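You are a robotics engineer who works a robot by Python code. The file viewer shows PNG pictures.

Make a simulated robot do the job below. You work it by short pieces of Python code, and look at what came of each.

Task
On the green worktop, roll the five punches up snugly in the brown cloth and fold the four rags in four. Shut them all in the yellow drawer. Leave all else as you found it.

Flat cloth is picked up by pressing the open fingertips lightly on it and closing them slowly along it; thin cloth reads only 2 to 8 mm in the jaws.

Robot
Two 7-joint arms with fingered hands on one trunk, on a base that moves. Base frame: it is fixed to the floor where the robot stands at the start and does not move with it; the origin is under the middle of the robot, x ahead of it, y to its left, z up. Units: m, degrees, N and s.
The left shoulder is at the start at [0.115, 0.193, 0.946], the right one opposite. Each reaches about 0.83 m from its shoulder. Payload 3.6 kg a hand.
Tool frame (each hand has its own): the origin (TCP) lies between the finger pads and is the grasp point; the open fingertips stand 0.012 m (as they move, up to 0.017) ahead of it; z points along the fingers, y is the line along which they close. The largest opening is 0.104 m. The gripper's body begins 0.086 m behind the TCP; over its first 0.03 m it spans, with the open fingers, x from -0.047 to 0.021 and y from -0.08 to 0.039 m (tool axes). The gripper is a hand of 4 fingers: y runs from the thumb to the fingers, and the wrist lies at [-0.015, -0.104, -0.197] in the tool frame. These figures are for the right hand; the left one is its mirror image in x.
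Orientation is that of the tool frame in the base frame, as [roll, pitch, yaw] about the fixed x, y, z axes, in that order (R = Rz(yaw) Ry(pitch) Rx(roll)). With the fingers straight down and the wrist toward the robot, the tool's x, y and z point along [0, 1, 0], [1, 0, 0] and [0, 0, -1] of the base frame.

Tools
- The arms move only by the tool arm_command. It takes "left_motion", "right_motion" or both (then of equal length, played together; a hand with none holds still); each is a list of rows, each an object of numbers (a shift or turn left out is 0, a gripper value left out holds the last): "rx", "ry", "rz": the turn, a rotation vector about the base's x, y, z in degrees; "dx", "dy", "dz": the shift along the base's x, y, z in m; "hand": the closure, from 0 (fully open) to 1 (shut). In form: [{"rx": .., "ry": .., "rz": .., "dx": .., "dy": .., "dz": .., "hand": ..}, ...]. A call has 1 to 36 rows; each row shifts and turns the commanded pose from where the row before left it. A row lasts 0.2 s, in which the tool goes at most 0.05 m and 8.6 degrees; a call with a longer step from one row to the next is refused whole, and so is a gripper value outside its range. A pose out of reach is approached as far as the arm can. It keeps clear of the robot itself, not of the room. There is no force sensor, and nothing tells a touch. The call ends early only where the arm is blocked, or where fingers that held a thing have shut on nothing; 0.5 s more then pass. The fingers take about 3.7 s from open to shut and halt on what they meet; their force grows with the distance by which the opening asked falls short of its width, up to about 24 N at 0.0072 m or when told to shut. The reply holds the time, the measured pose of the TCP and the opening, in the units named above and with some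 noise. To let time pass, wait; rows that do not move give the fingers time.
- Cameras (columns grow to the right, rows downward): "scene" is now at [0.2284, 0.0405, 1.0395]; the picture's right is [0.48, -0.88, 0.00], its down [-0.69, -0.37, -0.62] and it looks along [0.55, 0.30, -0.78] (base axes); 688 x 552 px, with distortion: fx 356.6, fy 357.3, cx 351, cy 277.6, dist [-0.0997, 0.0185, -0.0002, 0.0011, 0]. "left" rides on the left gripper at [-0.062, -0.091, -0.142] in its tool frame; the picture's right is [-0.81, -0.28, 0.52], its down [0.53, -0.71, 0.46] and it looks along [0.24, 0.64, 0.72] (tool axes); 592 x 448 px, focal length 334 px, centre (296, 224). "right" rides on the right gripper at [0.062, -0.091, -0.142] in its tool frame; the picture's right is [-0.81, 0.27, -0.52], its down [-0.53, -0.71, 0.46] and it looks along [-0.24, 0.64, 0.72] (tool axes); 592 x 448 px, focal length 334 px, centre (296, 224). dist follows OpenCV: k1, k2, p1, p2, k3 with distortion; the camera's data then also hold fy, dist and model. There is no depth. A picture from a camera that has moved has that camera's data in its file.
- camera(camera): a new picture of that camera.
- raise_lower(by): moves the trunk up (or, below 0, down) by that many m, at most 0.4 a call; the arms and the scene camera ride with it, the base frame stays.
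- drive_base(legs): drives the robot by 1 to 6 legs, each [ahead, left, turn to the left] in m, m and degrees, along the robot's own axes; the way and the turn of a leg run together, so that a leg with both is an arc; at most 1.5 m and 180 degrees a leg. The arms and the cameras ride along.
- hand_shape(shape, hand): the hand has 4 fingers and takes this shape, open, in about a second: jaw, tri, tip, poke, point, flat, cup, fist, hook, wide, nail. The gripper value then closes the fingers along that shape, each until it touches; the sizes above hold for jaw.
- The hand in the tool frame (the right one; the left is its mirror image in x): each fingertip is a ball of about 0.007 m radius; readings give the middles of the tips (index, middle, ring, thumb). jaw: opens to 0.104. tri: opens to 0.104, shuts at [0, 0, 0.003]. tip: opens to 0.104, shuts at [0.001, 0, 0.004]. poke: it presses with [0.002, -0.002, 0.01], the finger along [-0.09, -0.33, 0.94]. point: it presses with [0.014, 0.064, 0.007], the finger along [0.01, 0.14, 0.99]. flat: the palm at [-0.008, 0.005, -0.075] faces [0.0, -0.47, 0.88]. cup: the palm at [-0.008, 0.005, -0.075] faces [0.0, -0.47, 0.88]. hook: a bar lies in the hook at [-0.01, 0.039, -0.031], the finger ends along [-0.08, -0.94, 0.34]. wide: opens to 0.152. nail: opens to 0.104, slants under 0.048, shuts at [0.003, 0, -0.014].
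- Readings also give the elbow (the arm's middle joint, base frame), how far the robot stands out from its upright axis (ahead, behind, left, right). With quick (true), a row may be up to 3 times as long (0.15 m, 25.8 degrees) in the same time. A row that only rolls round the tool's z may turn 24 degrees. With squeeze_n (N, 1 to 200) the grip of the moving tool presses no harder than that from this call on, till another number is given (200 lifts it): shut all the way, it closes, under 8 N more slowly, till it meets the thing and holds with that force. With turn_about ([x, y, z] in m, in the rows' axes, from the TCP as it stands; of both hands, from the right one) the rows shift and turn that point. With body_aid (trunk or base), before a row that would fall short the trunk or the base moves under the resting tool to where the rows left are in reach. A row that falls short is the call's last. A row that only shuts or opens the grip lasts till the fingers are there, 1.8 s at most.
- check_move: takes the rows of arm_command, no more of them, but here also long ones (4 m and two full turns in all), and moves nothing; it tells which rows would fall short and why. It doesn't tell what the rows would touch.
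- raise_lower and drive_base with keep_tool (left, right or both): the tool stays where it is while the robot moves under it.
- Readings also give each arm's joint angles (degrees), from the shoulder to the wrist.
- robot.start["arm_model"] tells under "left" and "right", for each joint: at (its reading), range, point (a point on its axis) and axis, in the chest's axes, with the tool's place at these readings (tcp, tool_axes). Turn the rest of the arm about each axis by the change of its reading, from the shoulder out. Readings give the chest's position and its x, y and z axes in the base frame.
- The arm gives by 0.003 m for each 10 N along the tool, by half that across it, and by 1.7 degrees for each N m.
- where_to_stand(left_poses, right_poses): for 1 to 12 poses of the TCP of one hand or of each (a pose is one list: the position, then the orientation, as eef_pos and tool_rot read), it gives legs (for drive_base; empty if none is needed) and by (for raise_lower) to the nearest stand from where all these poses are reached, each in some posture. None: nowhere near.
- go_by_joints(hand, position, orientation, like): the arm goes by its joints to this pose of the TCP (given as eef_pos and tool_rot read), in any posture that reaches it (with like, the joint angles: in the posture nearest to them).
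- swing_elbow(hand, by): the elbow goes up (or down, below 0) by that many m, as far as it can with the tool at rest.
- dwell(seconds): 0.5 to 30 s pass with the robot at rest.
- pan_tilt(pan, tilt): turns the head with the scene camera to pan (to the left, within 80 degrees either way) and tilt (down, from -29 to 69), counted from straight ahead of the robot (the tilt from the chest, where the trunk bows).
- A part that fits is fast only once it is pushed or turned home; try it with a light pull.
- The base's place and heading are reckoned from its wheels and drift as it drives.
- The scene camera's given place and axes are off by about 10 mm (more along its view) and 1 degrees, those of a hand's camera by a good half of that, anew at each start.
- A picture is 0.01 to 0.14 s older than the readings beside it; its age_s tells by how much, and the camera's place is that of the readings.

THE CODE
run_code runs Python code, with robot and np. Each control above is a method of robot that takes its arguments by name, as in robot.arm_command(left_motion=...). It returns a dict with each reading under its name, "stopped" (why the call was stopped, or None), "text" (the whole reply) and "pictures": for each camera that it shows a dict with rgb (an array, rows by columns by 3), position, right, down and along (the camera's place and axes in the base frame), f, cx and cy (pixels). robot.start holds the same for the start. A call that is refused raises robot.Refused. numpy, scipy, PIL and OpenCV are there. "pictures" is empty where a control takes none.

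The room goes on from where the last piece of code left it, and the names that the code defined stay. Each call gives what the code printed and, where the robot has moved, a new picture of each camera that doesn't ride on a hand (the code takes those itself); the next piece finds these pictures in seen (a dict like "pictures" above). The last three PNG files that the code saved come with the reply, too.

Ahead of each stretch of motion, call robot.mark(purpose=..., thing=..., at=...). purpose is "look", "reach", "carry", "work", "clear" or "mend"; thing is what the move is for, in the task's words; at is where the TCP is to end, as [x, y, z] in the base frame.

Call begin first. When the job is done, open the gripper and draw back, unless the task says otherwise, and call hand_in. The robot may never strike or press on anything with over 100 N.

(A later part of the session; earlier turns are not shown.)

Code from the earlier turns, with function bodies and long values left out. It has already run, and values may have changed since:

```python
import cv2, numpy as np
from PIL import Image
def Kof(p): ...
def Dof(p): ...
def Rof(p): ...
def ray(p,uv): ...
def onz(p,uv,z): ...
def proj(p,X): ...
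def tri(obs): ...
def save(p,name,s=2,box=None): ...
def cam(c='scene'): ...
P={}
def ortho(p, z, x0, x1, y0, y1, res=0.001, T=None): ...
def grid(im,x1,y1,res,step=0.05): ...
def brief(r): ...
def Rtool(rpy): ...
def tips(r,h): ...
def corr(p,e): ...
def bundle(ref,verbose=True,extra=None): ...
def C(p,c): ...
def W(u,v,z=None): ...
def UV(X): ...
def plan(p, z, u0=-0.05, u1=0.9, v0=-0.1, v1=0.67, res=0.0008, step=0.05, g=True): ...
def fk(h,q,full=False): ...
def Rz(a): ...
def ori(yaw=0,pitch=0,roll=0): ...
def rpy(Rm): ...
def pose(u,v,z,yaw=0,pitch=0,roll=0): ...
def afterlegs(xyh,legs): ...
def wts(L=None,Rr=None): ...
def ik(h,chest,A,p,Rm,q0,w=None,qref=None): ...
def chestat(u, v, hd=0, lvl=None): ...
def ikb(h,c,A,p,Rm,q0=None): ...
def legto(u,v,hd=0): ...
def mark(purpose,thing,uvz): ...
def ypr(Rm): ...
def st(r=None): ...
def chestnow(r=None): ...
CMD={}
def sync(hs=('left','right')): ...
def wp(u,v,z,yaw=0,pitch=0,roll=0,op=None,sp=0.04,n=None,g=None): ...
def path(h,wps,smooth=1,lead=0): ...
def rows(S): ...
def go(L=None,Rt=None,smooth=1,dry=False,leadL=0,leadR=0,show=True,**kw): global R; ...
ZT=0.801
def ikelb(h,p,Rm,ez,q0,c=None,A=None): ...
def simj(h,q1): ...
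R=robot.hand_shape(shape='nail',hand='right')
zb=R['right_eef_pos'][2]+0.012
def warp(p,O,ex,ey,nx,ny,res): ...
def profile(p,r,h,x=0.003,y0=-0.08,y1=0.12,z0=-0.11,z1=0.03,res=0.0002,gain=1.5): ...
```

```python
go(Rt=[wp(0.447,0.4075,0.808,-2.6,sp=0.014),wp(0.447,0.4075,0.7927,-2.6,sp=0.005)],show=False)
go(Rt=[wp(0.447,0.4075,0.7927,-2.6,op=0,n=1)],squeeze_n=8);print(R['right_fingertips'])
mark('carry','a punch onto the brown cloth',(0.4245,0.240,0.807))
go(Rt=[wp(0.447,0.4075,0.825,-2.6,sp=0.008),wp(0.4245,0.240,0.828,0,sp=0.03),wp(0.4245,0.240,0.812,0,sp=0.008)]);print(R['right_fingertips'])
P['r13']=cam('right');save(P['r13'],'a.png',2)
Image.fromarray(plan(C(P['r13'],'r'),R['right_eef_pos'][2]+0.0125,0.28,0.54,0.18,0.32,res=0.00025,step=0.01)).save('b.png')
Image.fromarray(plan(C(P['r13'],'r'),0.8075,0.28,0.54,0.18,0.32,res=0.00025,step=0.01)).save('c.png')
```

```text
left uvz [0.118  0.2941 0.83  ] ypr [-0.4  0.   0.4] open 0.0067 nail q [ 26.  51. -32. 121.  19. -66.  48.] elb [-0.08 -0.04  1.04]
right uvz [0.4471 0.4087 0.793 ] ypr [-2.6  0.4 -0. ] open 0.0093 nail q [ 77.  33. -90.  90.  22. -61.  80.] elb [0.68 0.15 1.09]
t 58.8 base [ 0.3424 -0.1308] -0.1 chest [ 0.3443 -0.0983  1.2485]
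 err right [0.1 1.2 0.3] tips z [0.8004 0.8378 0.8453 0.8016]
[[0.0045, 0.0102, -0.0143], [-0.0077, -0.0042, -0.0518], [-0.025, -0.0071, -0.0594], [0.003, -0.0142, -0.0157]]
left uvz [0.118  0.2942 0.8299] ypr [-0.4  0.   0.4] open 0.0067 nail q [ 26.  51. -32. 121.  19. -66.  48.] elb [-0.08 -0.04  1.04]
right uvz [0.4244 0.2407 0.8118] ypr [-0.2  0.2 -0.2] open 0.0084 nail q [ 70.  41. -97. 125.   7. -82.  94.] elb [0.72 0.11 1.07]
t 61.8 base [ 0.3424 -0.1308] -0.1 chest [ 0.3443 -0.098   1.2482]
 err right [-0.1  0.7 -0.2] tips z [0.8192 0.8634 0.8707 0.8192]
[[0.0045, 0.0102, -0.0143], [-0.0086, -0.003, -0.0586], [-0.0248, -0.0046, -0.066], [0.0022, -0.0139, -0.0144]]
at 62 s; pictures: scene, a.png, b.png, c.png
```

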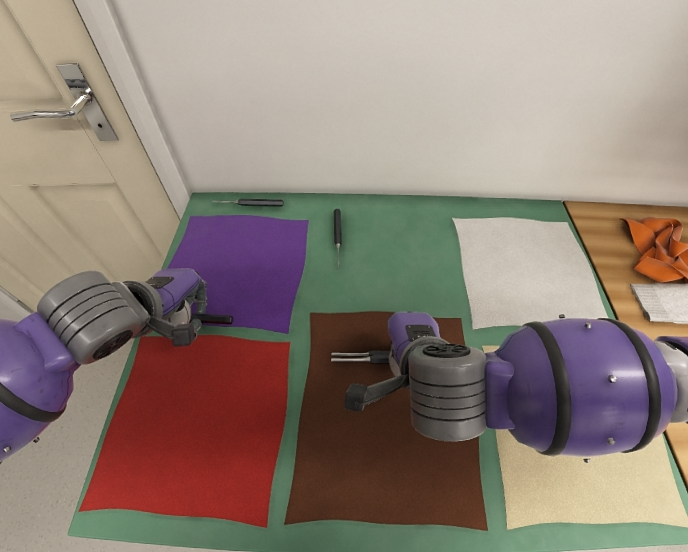

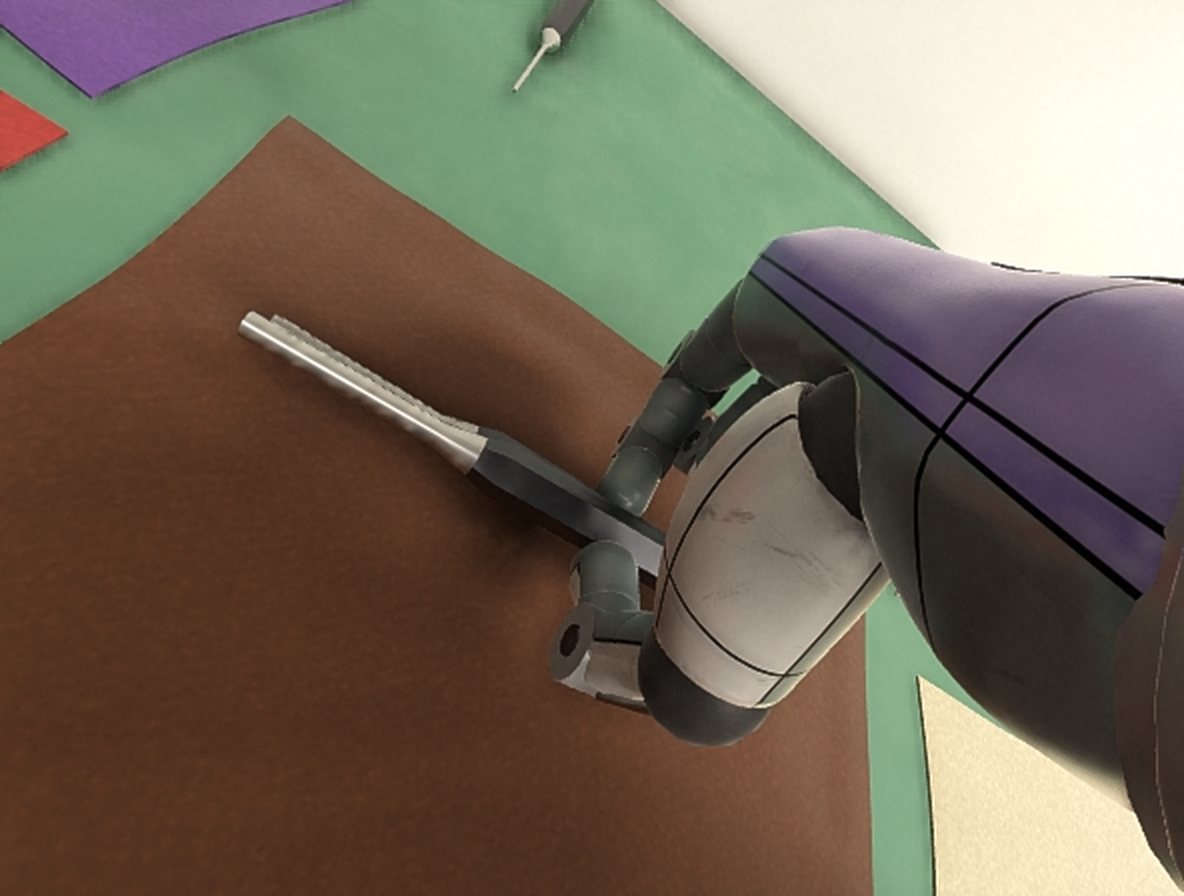

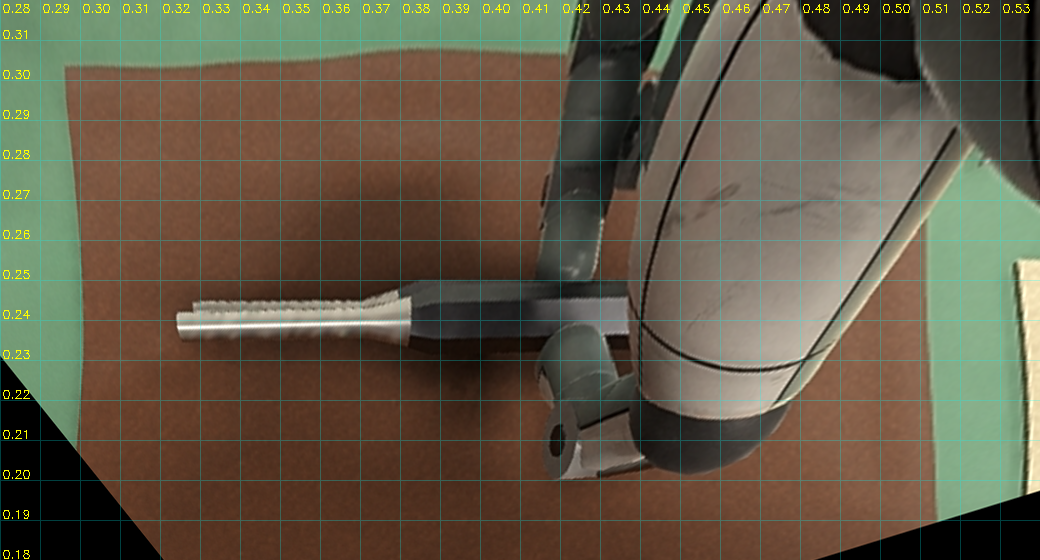

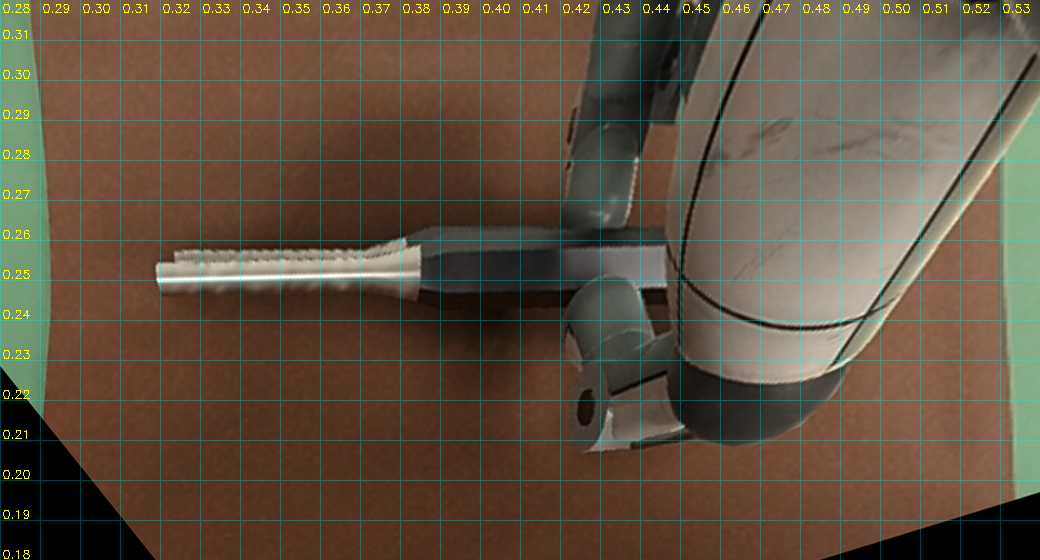

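```python
go(Rt=[wp(0.4245,0.240,0.8068,-0.5,n=2)],show=False)
go(Rt=[wp(0.4245,0.240,0.8068,-0.5,op=0.024,n=1)])
P['r14']=cam('right');save(P['r14'],'a.png',2)
def wpt(u,v,z,yaw=0,pitch=0,roll=0,off=(0,0,0),**k):
    """waypoint for a point 'off' (tool frame) of the hand"""
    w=wp(u,v,z,yaw,pitch,roll,**k);w['p']=w['p']-w['R']@np.array(off);return w
NR=(0.003,-0.001,-0.014);NL=(-0.003,-0.001,-0.014)
for rl in (15,20,25,30):
    print(rl);go(Rt=[wp(0.4245,0.24,0.84),wpt(0.3245,0.5205,0.85,93.3,0,rl,NR),wpt(0.3245,0.5205,0.807,93.3,0,rl,NR),wpt(0.3245,0.5205,0.85,93.3,0,rl,NR),wpt(0.426,0.225,0.85,0,0,rl,NR),wpt(0.426,0.225,0.82,0,0,rl,NR)],dry=True)
```

```text
left uvz [0.118  0.2941 0.8299] ypr [-0.4  0.   0.4] open 0.0067 nail q [ 26.  51. -32. 121.  19. -66.  48.] elb [-0.08 -0.04  1.04]
right uvz [0.4244 0.2408 0.8075] ypr [-0.2  0.3 -0.3] open 0.0275 nail q [ 69.  41. -97. 124.   6. -82.  94.] elb [0.72 0.11 1.07]
t 64.0 base [ 0.3424 -0.1308] -0.1 chest [ 0.3442 -0.0982  1.2483]
 err right [-0.1  0.8  0.7] tips z [0.8143 0.8483 0.8558 0.8154]
15
rows 30 right hand would fall short: row 13, 14, 15 (row 13: the arm is stretched; short by 0.012 m and 3.0 degrees; another posture of the arm reaches the last pose; with body_aid the robot looks for a place from which the rows are in reach)
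right fingertips at the last pose, as now bent (base frame): [[0.724, 0.355, 0.821], [0.732, 0.331, 0.855], [0.746, 0.332, 0.868], [0.734, 0.315, 0.821]]
20
rows 30 right hand would fall short: row 14, 15 (row 14: joint 3 at its end (1 is at the shoulder); short by 0.019 m and 2.0 degrees; another posture of the arm reaches the last pose; with body_aid the robot looks for a place from which the rows are in reach)
right fingertips at the last pose, as now bent (base frame): [[0.725, 0.354, 0.82], [0.73, 0.33, 0.855], [0.743, 0.331, 0.869], [0.735, 0.315, 0.821]]
25
rows 30 right hand would fall short: row 14, 15 (row 14: joint 3 at its end (1 is at the shoulder); short by 0.004 m and 0.0 degrees; another posture of the arm reaches the last pose; with body_aid the robot looks for a place from which the rows are in reach)
right fingertips at the last pose, as now bent (base frame): [[0.724, 0.354, 0.821], [0.727, 0.329, 0.855], [0.739, 0.329, 0.87], [0.735, 0.315, 0.821]]
30
rows 31 in reach
at 64 s; pictures: scene, a.png
```

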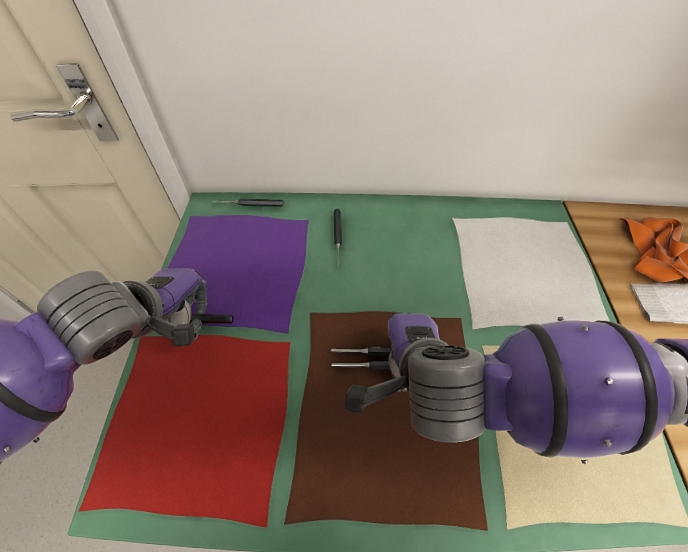

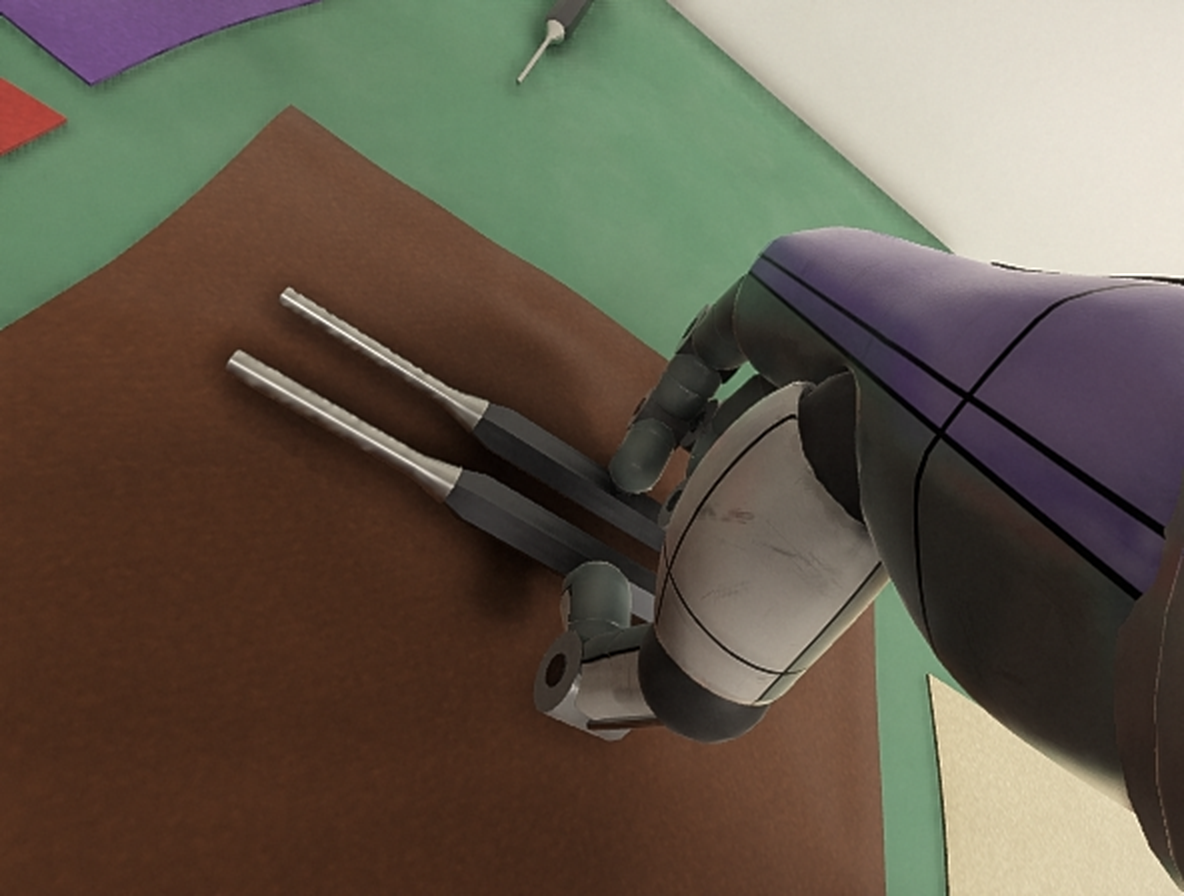

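```python
mark('reach','the crosswise punch at the back',(0.3245,0.527,0.795))
go(Rt=[wp(0.4245,0.24,0.84,sp=0.02),wpt(0.3245,0.5205,0.845,93.3,0,30,NR)])
P['r15']=cam('right');P['s15']=cam();save(P['r15'],'a.png',2)
Image.fromarray(plan(C(P['r15'],'r'),0.8055,0.24,0.42,0.40,0.63,res=0.0003,step=0.01)).save('b.png')
Image.fromarray(plan(C(P['s15'],'s'),0.8075,0.26,0.56,0.16,0.36,res=0.0003,step=0.01)).save('c.png')
print(UV(tips(R,'right')))
```

```text
left uvz [0.1182 0.294  0.8301] ypr [-0.4  0.   0.4] open 0.0067 nail q [ 26.  51. -32. 121.  19. -66.  48.] elb [-0.08 -0.04  1.04]
right uvz [0.3224 0.5301 0.8348] ypr [93.3  0.  29.8] open 0.0241 nail q [ 103.   -1. -146.   37.   22.   27.   48.] elb [0.52 0.23 1.17]
t 67.8 base [ 0.3424 -0.1308] -0.1 chest [ 0.3444 -0.0981  1.2481]
 err right [-0.5  0.1  0.4] tips z [0.8395 0.8723 0.888  0.8394]
[[0.3037 0.5205 0.8465]
 [0.3274 0.514  0.8793]
 [0.329  0.5247 0.895 ]
 [0.3434 0.5214 0.8464]]
at 68 s; pictures: scene, a.png, b.png, c.png
```

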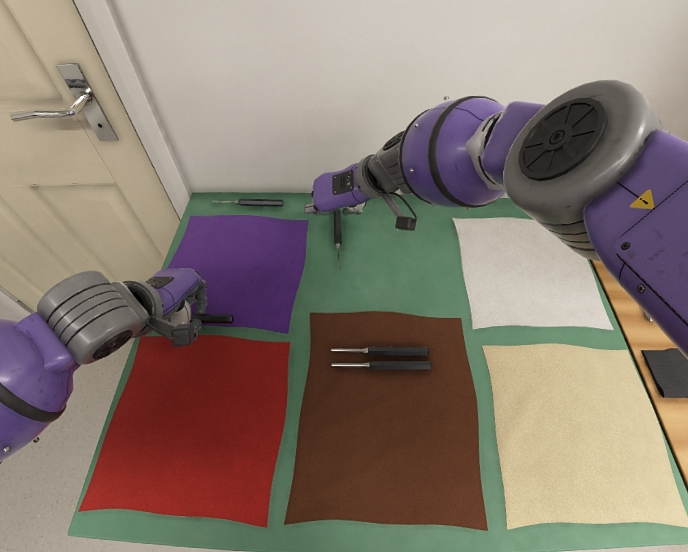

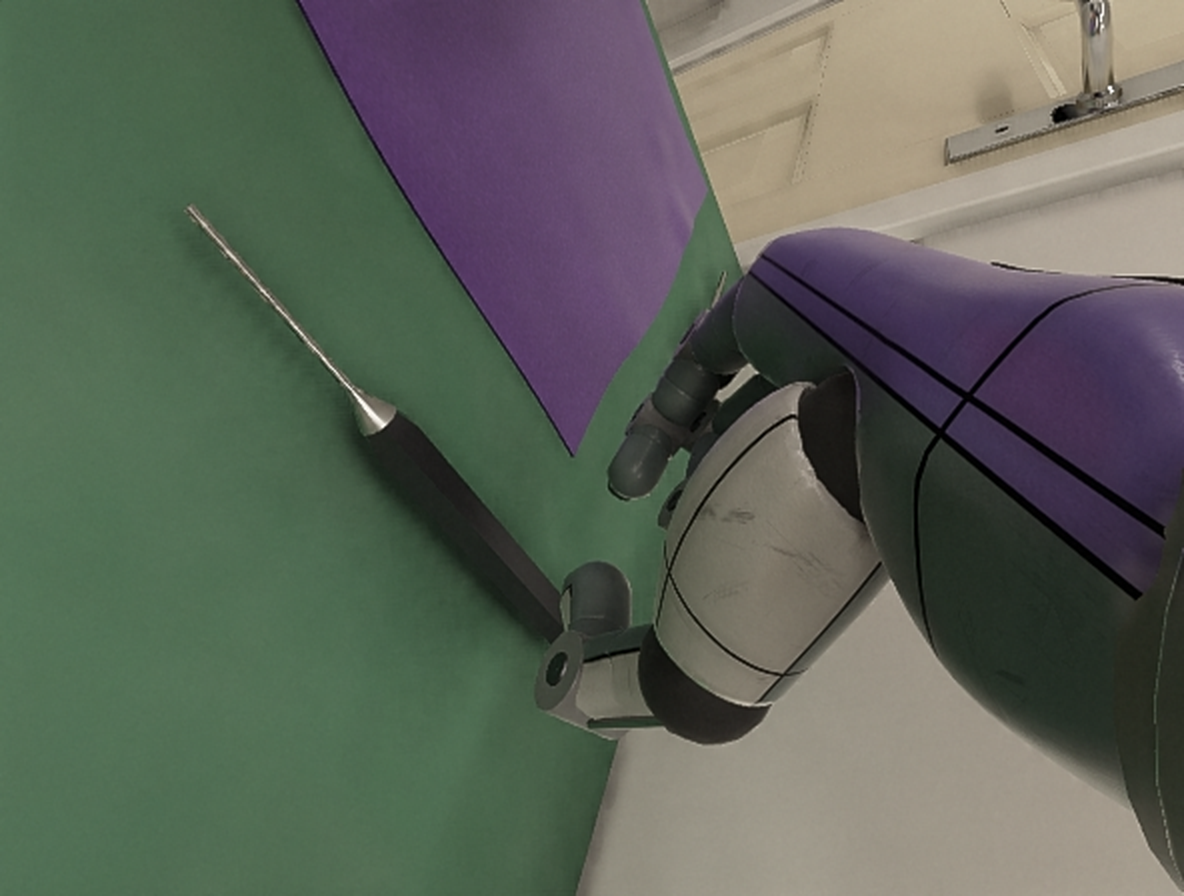

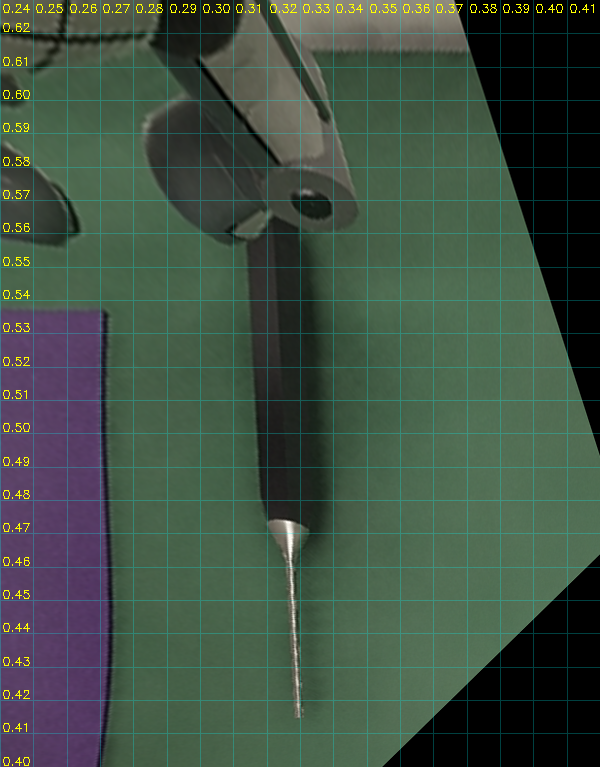

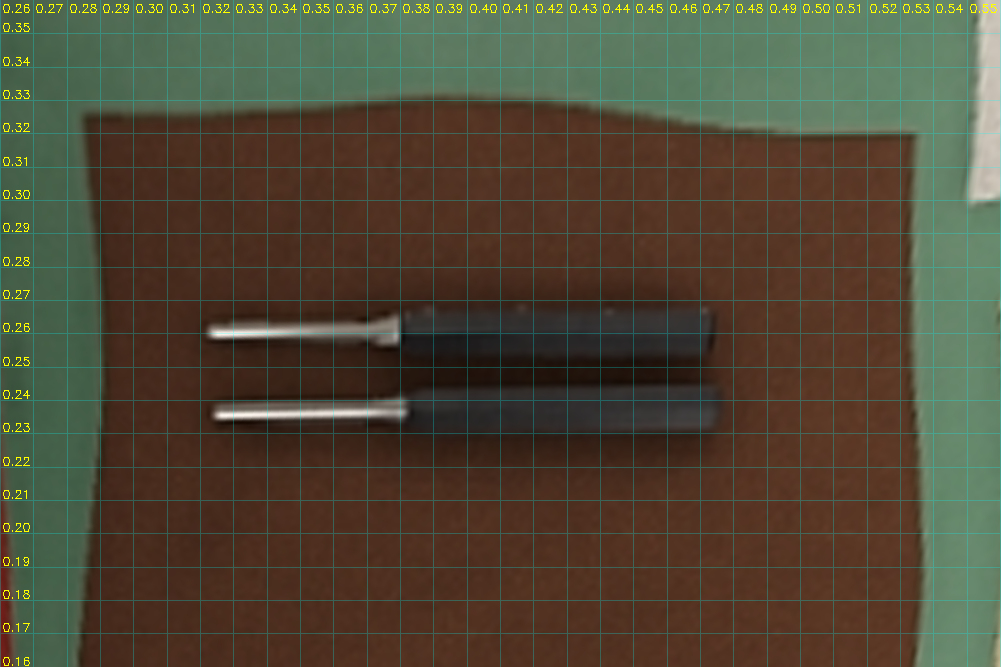

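```python
go(Rt=[wpt(0.325,0.520,0.822,93.3,0,30,NR,sp=0.012),wpt(0.325,0.520,0.8058,93.3,0,30,NR,sp=0.005)])
go(Rt=[wpt(0.325,0.520,0.8058,93.3,0,30,NR,op=0,n=1)],squeeze_n=8);print(R['right_fingertips'])
mark('carry','a punch onto the brown cloth',(0.435,0.249,0.81))
go(Rt=[wpt(0.325,0.520,0.84,93.3,0,30,NR,sp=0.008),wpt(0.426,0.249,0.845,0,0,30,NR),wpt(0.426,0.249,0.83,0,0,30,NR,sp=0.008)]);print(R['right_fingertips'],UV(tips(R,'right')))
P['r16']=cam('right');P['s16']=cam();save(P['r16'],'a.png',2)
Image.fromarray(plan(C(P['r16'],'r'),0.829,0.28,0.54,0.18,0.32,res=0.00025,step=0.01)).save('b.png')
Image.fromarray(plan(C(P['s16'],'s'),0.829,0.28,0.54,0.18,0.32,res=0.00025,step=0.01)).save('c.png')
```

```text
left uvz [0.118  0.2938 0.8296] ypr [-0.4  0.   0.4] open 0.0067 nail q [ 26.  51. -32. 121.  19. -66.  48.] elb [-0.08 -0.04  1.04]
right uvz [0.3233 0.5297 0.797 ] ypr [93.1  0.1 29.8] open 0.0244 nail q [  88.   -7. -140.    9.    9.   38.   53.] elb [0.48 0.19 1.1 ]
t 69.4 base [ 0.3424 -0.1308] -0.1 chest [ 0.344  -0.0984  1.2484]
 err right [-0.2  0.2  1.8] tips z [0.8017 0.8345 0.8502 0.8026]
left uvz [0.1179 0.2939 0.8301] ypr [-0.4  0.   0.4] open 0.0067 nail q [ 26.  51. -32. 121.  19. -66.  48.] elb [-0.08 -0.04  1.04]
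right uvz [0.3227 0.5296 0.7972] ypr [93.1  0.1 29.8] open 0.0101 nail q [  88.   -7. -140.    9.    9.   38.   53.] elb [0.48 0.19 1.1 ]
t 71.1 base [ 0.3424 -0.1308] -0.1 chest [ 0.3441 -0.0984  1.2484]
 err right [-0.7  0.1  2. ] tips z [0.8003 0.8407 0.8552 0.8019]
[[0.0039, 0.0111, -0.0138], [-0.0083, -0.0029, -0.0535], [-0.0249, -0.0065, -0.0607], [0.0035, -0.013, -0.0155]]
left uvz [0.118  0.2942 0.8299] ypr [-0.4  0.   0.4] open 0.0067 nail q [ 26.  51. -32. 121.  19. -66.  48.] elb [-0.08 -0.03  1.04]
right uvz [0.4351 0.251  0.8191] ypr [ 0.2  0.2 29.9] open 0.009 nail q [  90.   18. -118.  113.   27. -106.   98.] elb [0.61 0.2  1.12]
t 75.6 base [ 0.3424 -0.1308] -0.1 chest [ 0.3443 -0.0978  1.2478]
 err right [-0.5  1.  -0.3] tips z [0.8234 0.8661 0.8821 0.8242]
[[0.0033, 0.0116, -0.0149], [-0.0076, -0.0025, -0.0579], [-0.0256, -0.0047, -0.066], [0.0019, -0.0133, -0.0151]] [[0.4247 0.2625 0.8304]
 [0.4128 0.2482 0.8731]
 [0.4244 0.246  0.8891]
 [0.4259 0.2376 0.8312]]
at 76 s; pictures: scene, a.png, b.png, c.png
```

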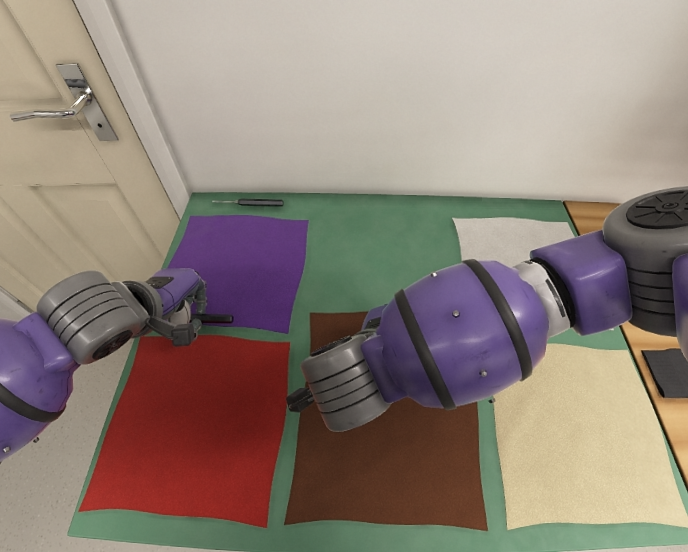

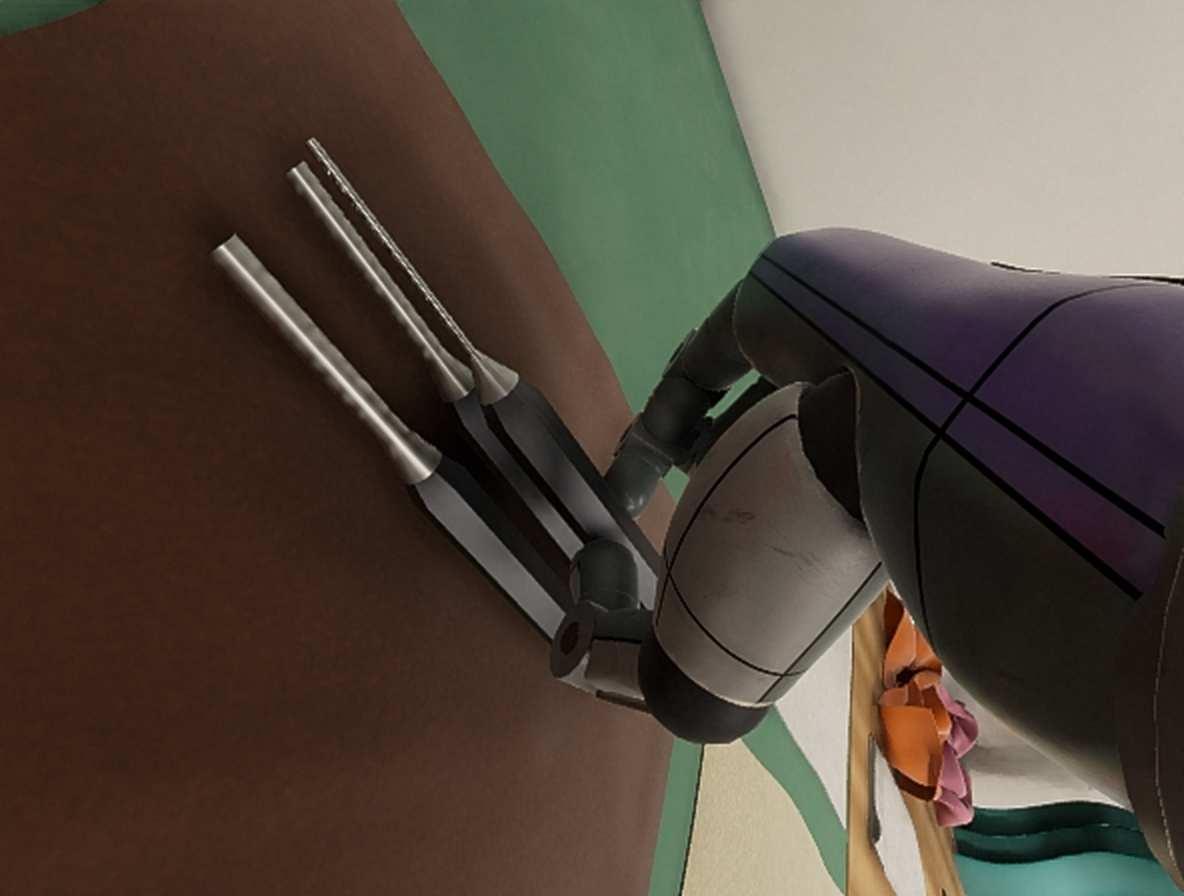

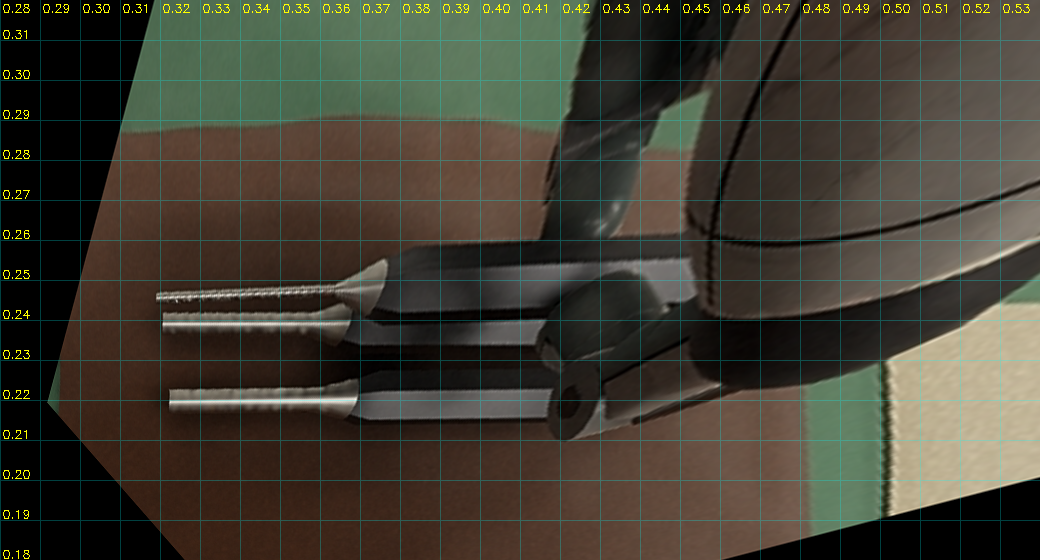

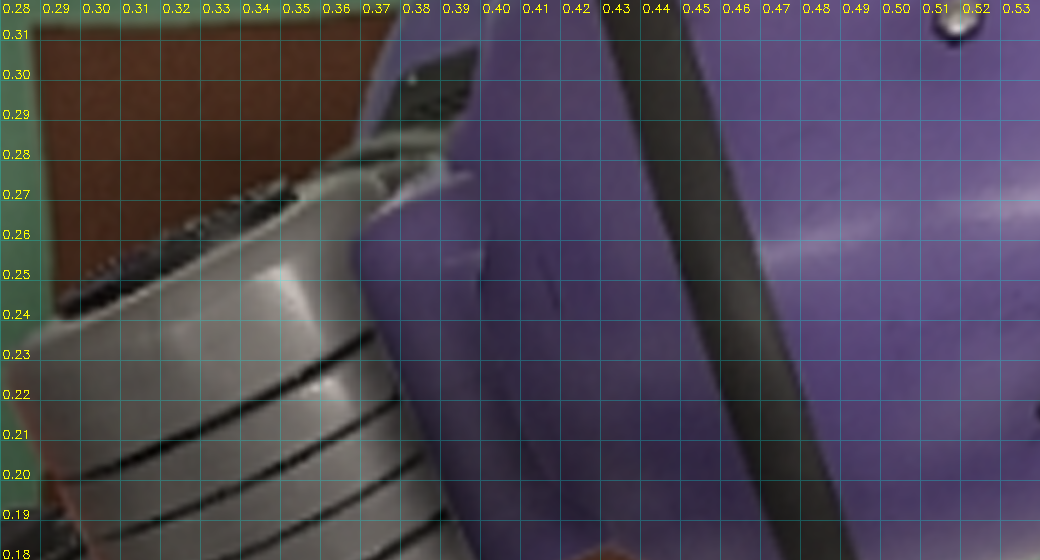

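```python
go(Rt=[wpt(0.428,0.2478,0.822,-1.8,0,30,NR,n=3)],show=False)
go(Rt=[wpt(0.428,0.2478,0.822,-1.8,0,30,NR,op=0.021,n=1)],show=False)
mark('clear','the punches on the brown cloth',(0.67,0.30,0.88))
go(Rt=[wpt(0.428,0.2478,0.86,-1.8,0,30,NR,sp=0.02),wp(0.67,0.30,0.88)])
P['s17']=cam();P['r17']=cam('right');P['l17']=cam('left');save(P['r17'],'a.png',2)
Image.fromarray(plan(C(P['s17'],'s'),0.808,0.26,0.56,0.18,0.34,res=0.00025,step=0.01)).save('b.png')
Image.fromarray(plan(C(P['l17'],'l'),R['left_eef_pos'][2]+0.0125,0.0,0.2,0.25,0.34,res=0.00025,step=0.01)).save('c.png')
```

```text
left uvz [0.1178 0.2942 0.8298] ypr [-0.4  0.   0.4] open 0.007 nail q [ 26.  51. -32. 121.  19. -66.  48.] elb [-0.08 -0.04  1.04]
right uvz [0.6696 0.3015 0.8803] ypr [-0.   0.1 -0. ] open 0.0212 nail q [ 109.   79. -122.  119.   31.  -41.   71.] elb [0.84 0.   1.22]
t 80.3 base [ 0.3423 -0.1308] -0.1 chest [ 0.3441 -0.0981  1.2487]
 err right [-0.4  1.5  0.3] tips z [0.8872 0.9201 0.9299 0.8881]
at 80 s; pictures: scene, a.png, b.png, c.png
```

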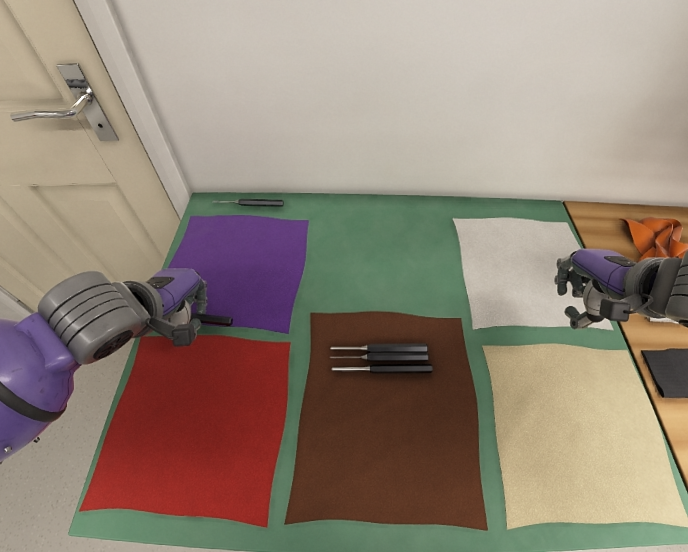

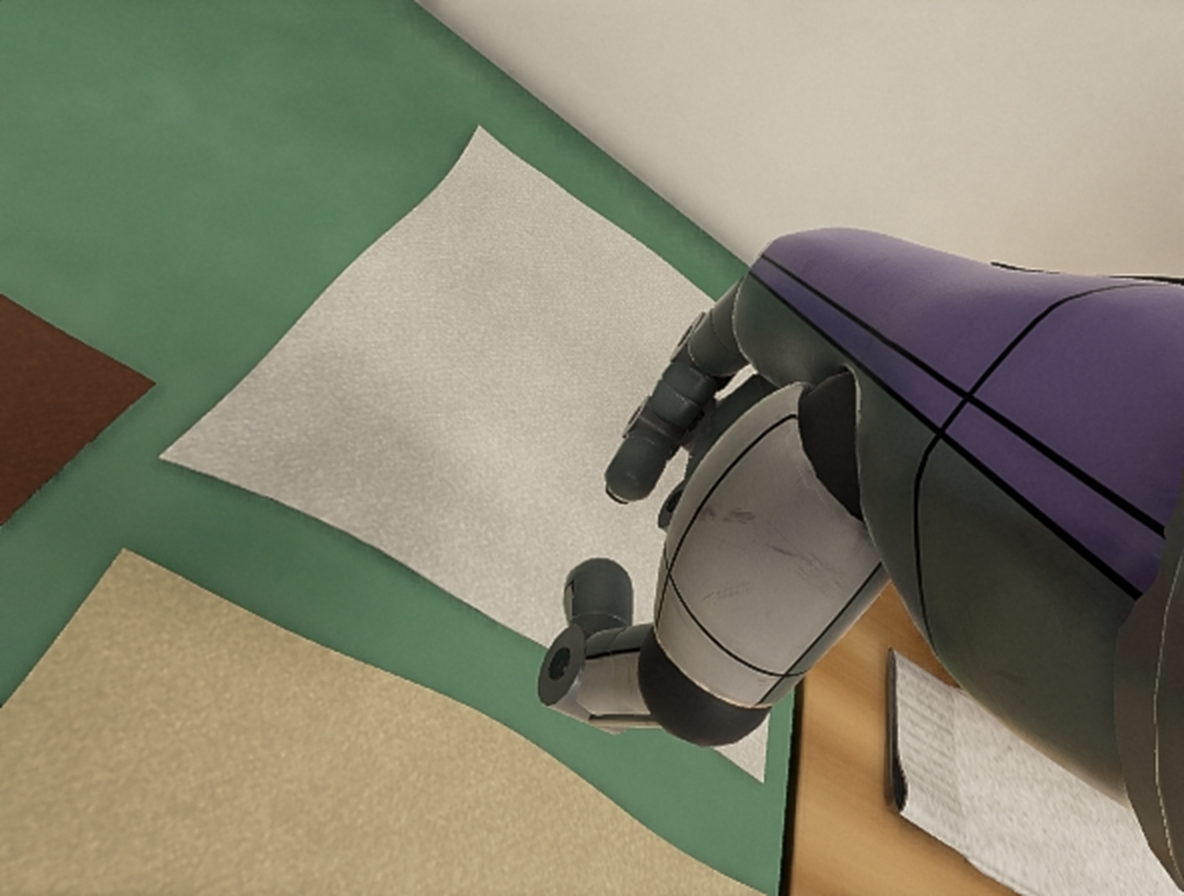

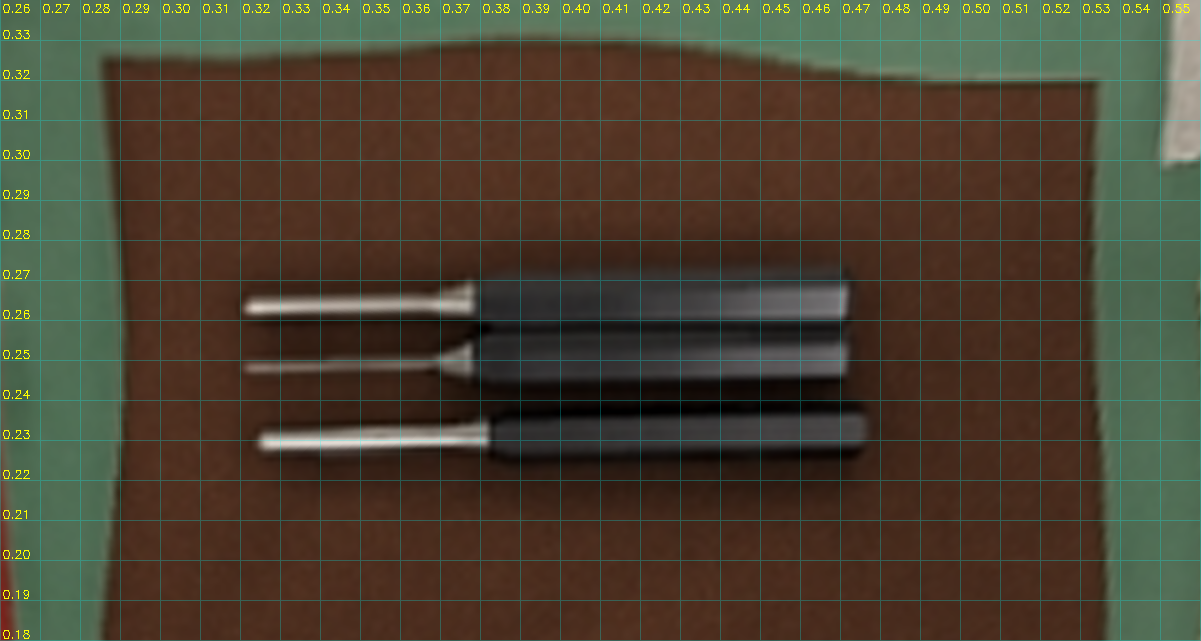

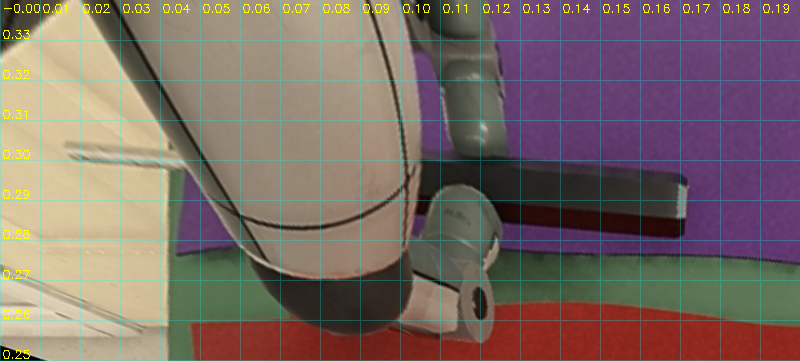

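```python
mark('carry','a punch onto the brown cloth',(0.421,0.242,0.809))
go(L=[wpt(0.15,0.29,0.855,1,0,0,NL,sp=0.02),wpt(0.423,0.2412,0.855,5.5,0,0,NL),wpt(0.423,0.2412,0.832,5.5,0,0,NL,sp=0.01)]);print(UV(tips(R,'left')))
P['l18']=cam('left');P['s18']=cam();save(P['l18'],'a.png',2)
Image.fromarray(plan(C(P['l18'],'l'),0.8305,0.28,0.54,0.18,0.32,res=0.00025,step=0.01)).save('b.png')
Image.fromarray(plan(C(P['s18'],'s'),0.8305,0.28,0.54,0.18,0.32,res=0.00025,step=0.01)).save('c.png')
```

```text
left uvz [0.42   0.2425 0.818 ] ypr [ 5.  -0.1  0.2] open 0.007 nail q [ 36.   3. -61. 106. -19. -95.  63.] elb [0.16 0.01 0.94]
right uvz [0.6694 0.3012 0.8804] ypr [-0.   0.1 -0. ] open 0.0212 nail q [ 109.   80. -122.  120.   31.  -41.   71.] elb [0.84 0.   1.22]
t 83.1 base [ 0.3424 -0.1308] -0.1 chest [ 0.3443 -0.0981  1.2483]
 err left [0.1 0.6 0. ] tips z [0.8238 0.8698 0.8767 0.8263]
[[0.4217 0.2529 0.8308]
 [0.411  0.2401 0.8768]
 [0.3949 0.2364 0.8837]
 [0.4242 0.23   0.8333]]
at 83 s; pictures: scene, a.png, b.png, c.png
```

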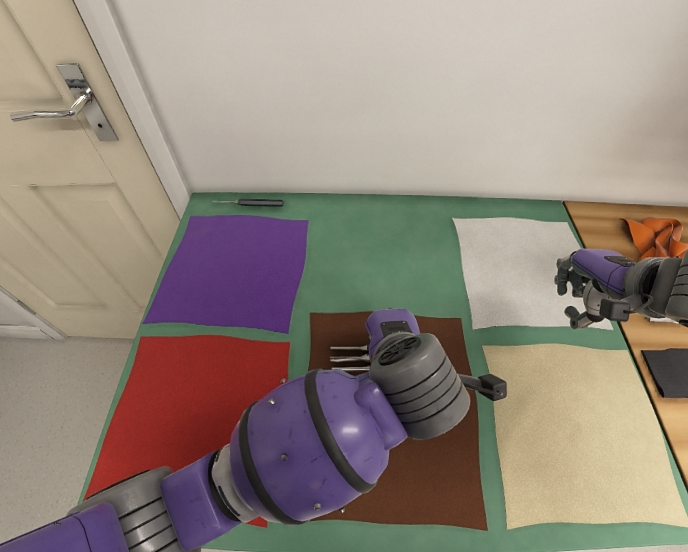

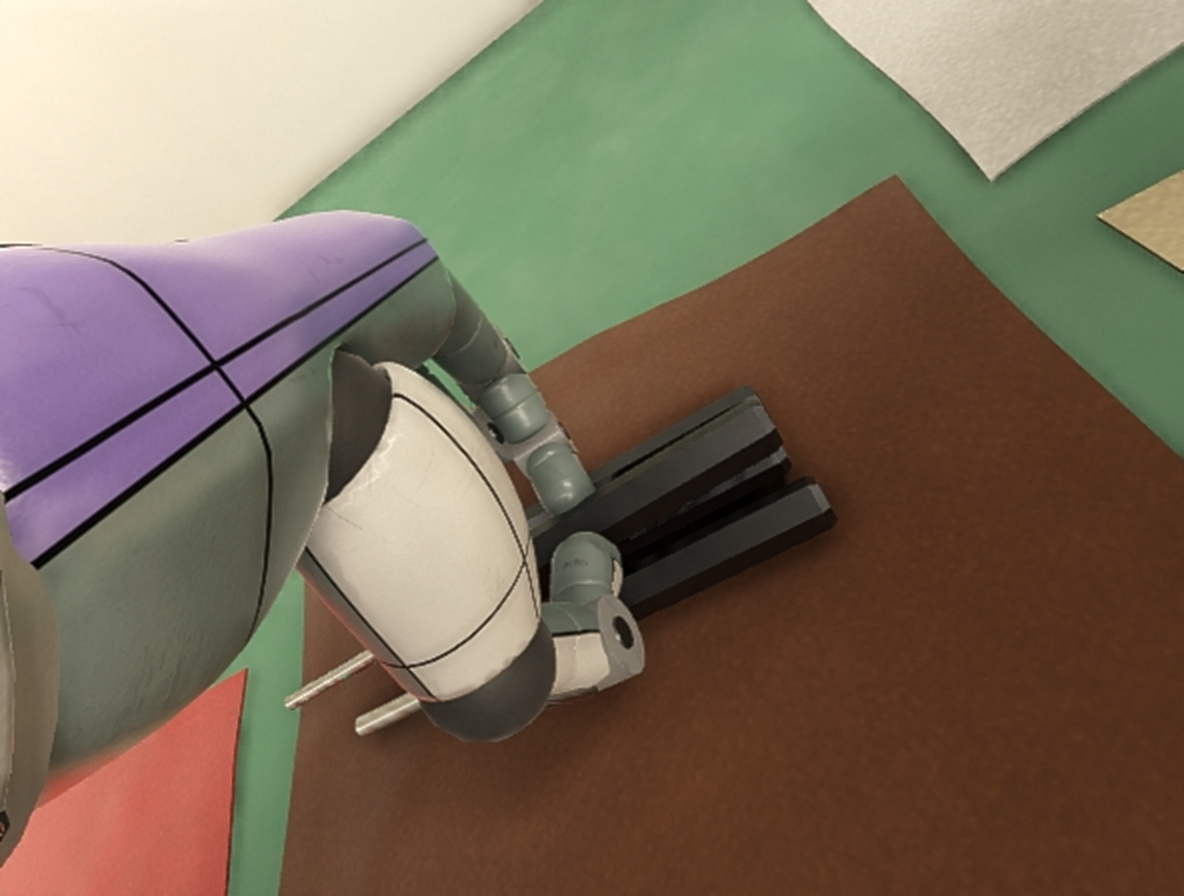

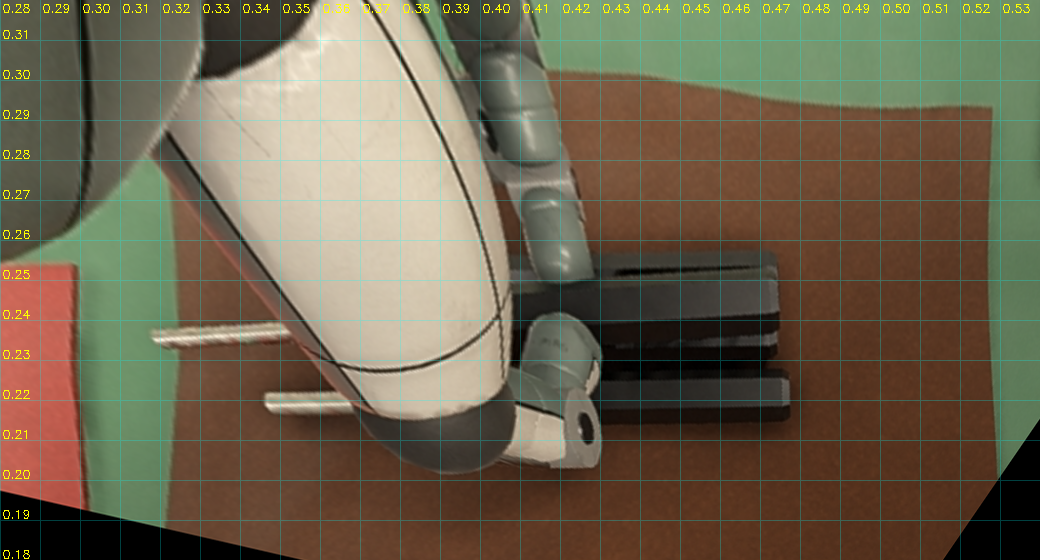

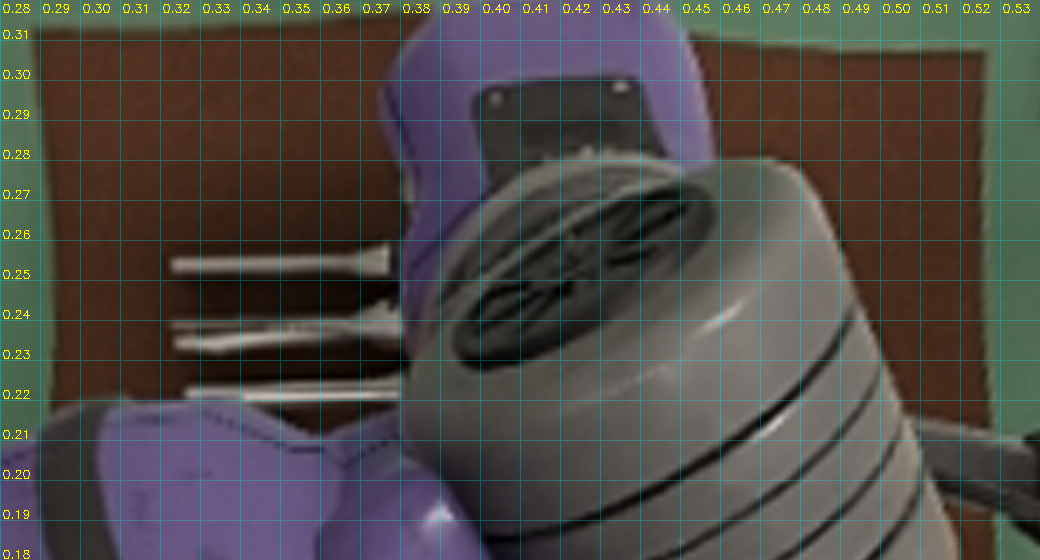

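```python
go(L=[wpt(0.423,0.2405,0.8235,3.0,0,0,NL,n=3)],show=False)
go(L=[wpt(0.423,0.2405,0.8235,3.0,0,0,NL,op=0.021,n=1)],show=False)
mark('reach','the punch by the wall',(0.157,0.545,0.85))
print(go(L=[wpt(0.423,0.2405,0.86,3,0,0,NL,sp=0.02),wp(0.157,0.542,0.87,0,-2,op=0.104,n=14),wp(0.157,0.549,0.812,0,-2)],dry=True))
go(L=[wpt(0.423,0.2405,0.86,3,0,0,NL,sp=0.02),wp(0.157,0.535,0.875,0,-2,op=0.104,n=14),wp(0.157,0.542,0.845,0,-2,sp=0.012)]);print(UV(tips(R,'left')))
P['l19']=cam('left');P['s19']=cam();save(P['l19'],'a.png',2)
Image.fromarray(plan(C(P['l19'],'l'),0.8055,0.04,0.30,0.50,0.65,res=0.00025,step=0.01)).save('b.png')
Image.fromarray(plan(C(P['s19'],'s'),0.809,0.26,0.56,0.18,0.34,res=0.00025,step=0.01)).save('c.png')
```

```text
rows 18 in reach
True
left uvz [0.1567 0.5424 0.8454] ypr [-0.1 -2.  -0. ] open 0.0925 nail q [ 68.  16. -33.  55.  24. -60.  18.] elb [0.08 0.16 1.05]
right uvz [0.6693 0.3014 0.8804] ypr [-0.   0.1  0.1] open 0.0212 nail q [ 109.   80. -122.  120.   31.  -41.   71.] elb [0.84 0.   1.22]
t 89.6 base [ 0.3424 -0.1308] -0.1 chest [ 0.3443 -0.0979  1.248 ]
 err left [-0.3  0.4  0.4] tips z [0.8349 0.8853 0.8944 0.8387]
[[0.157  0.6004 0.8419]
 [0.1478 0.5395 0.8923]
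 [0.1318 0.5373 0.9014]
 [0.1566 0.482  0.8457]]
at 91 s; pictures: scene, a.png, b.png, c.png
```

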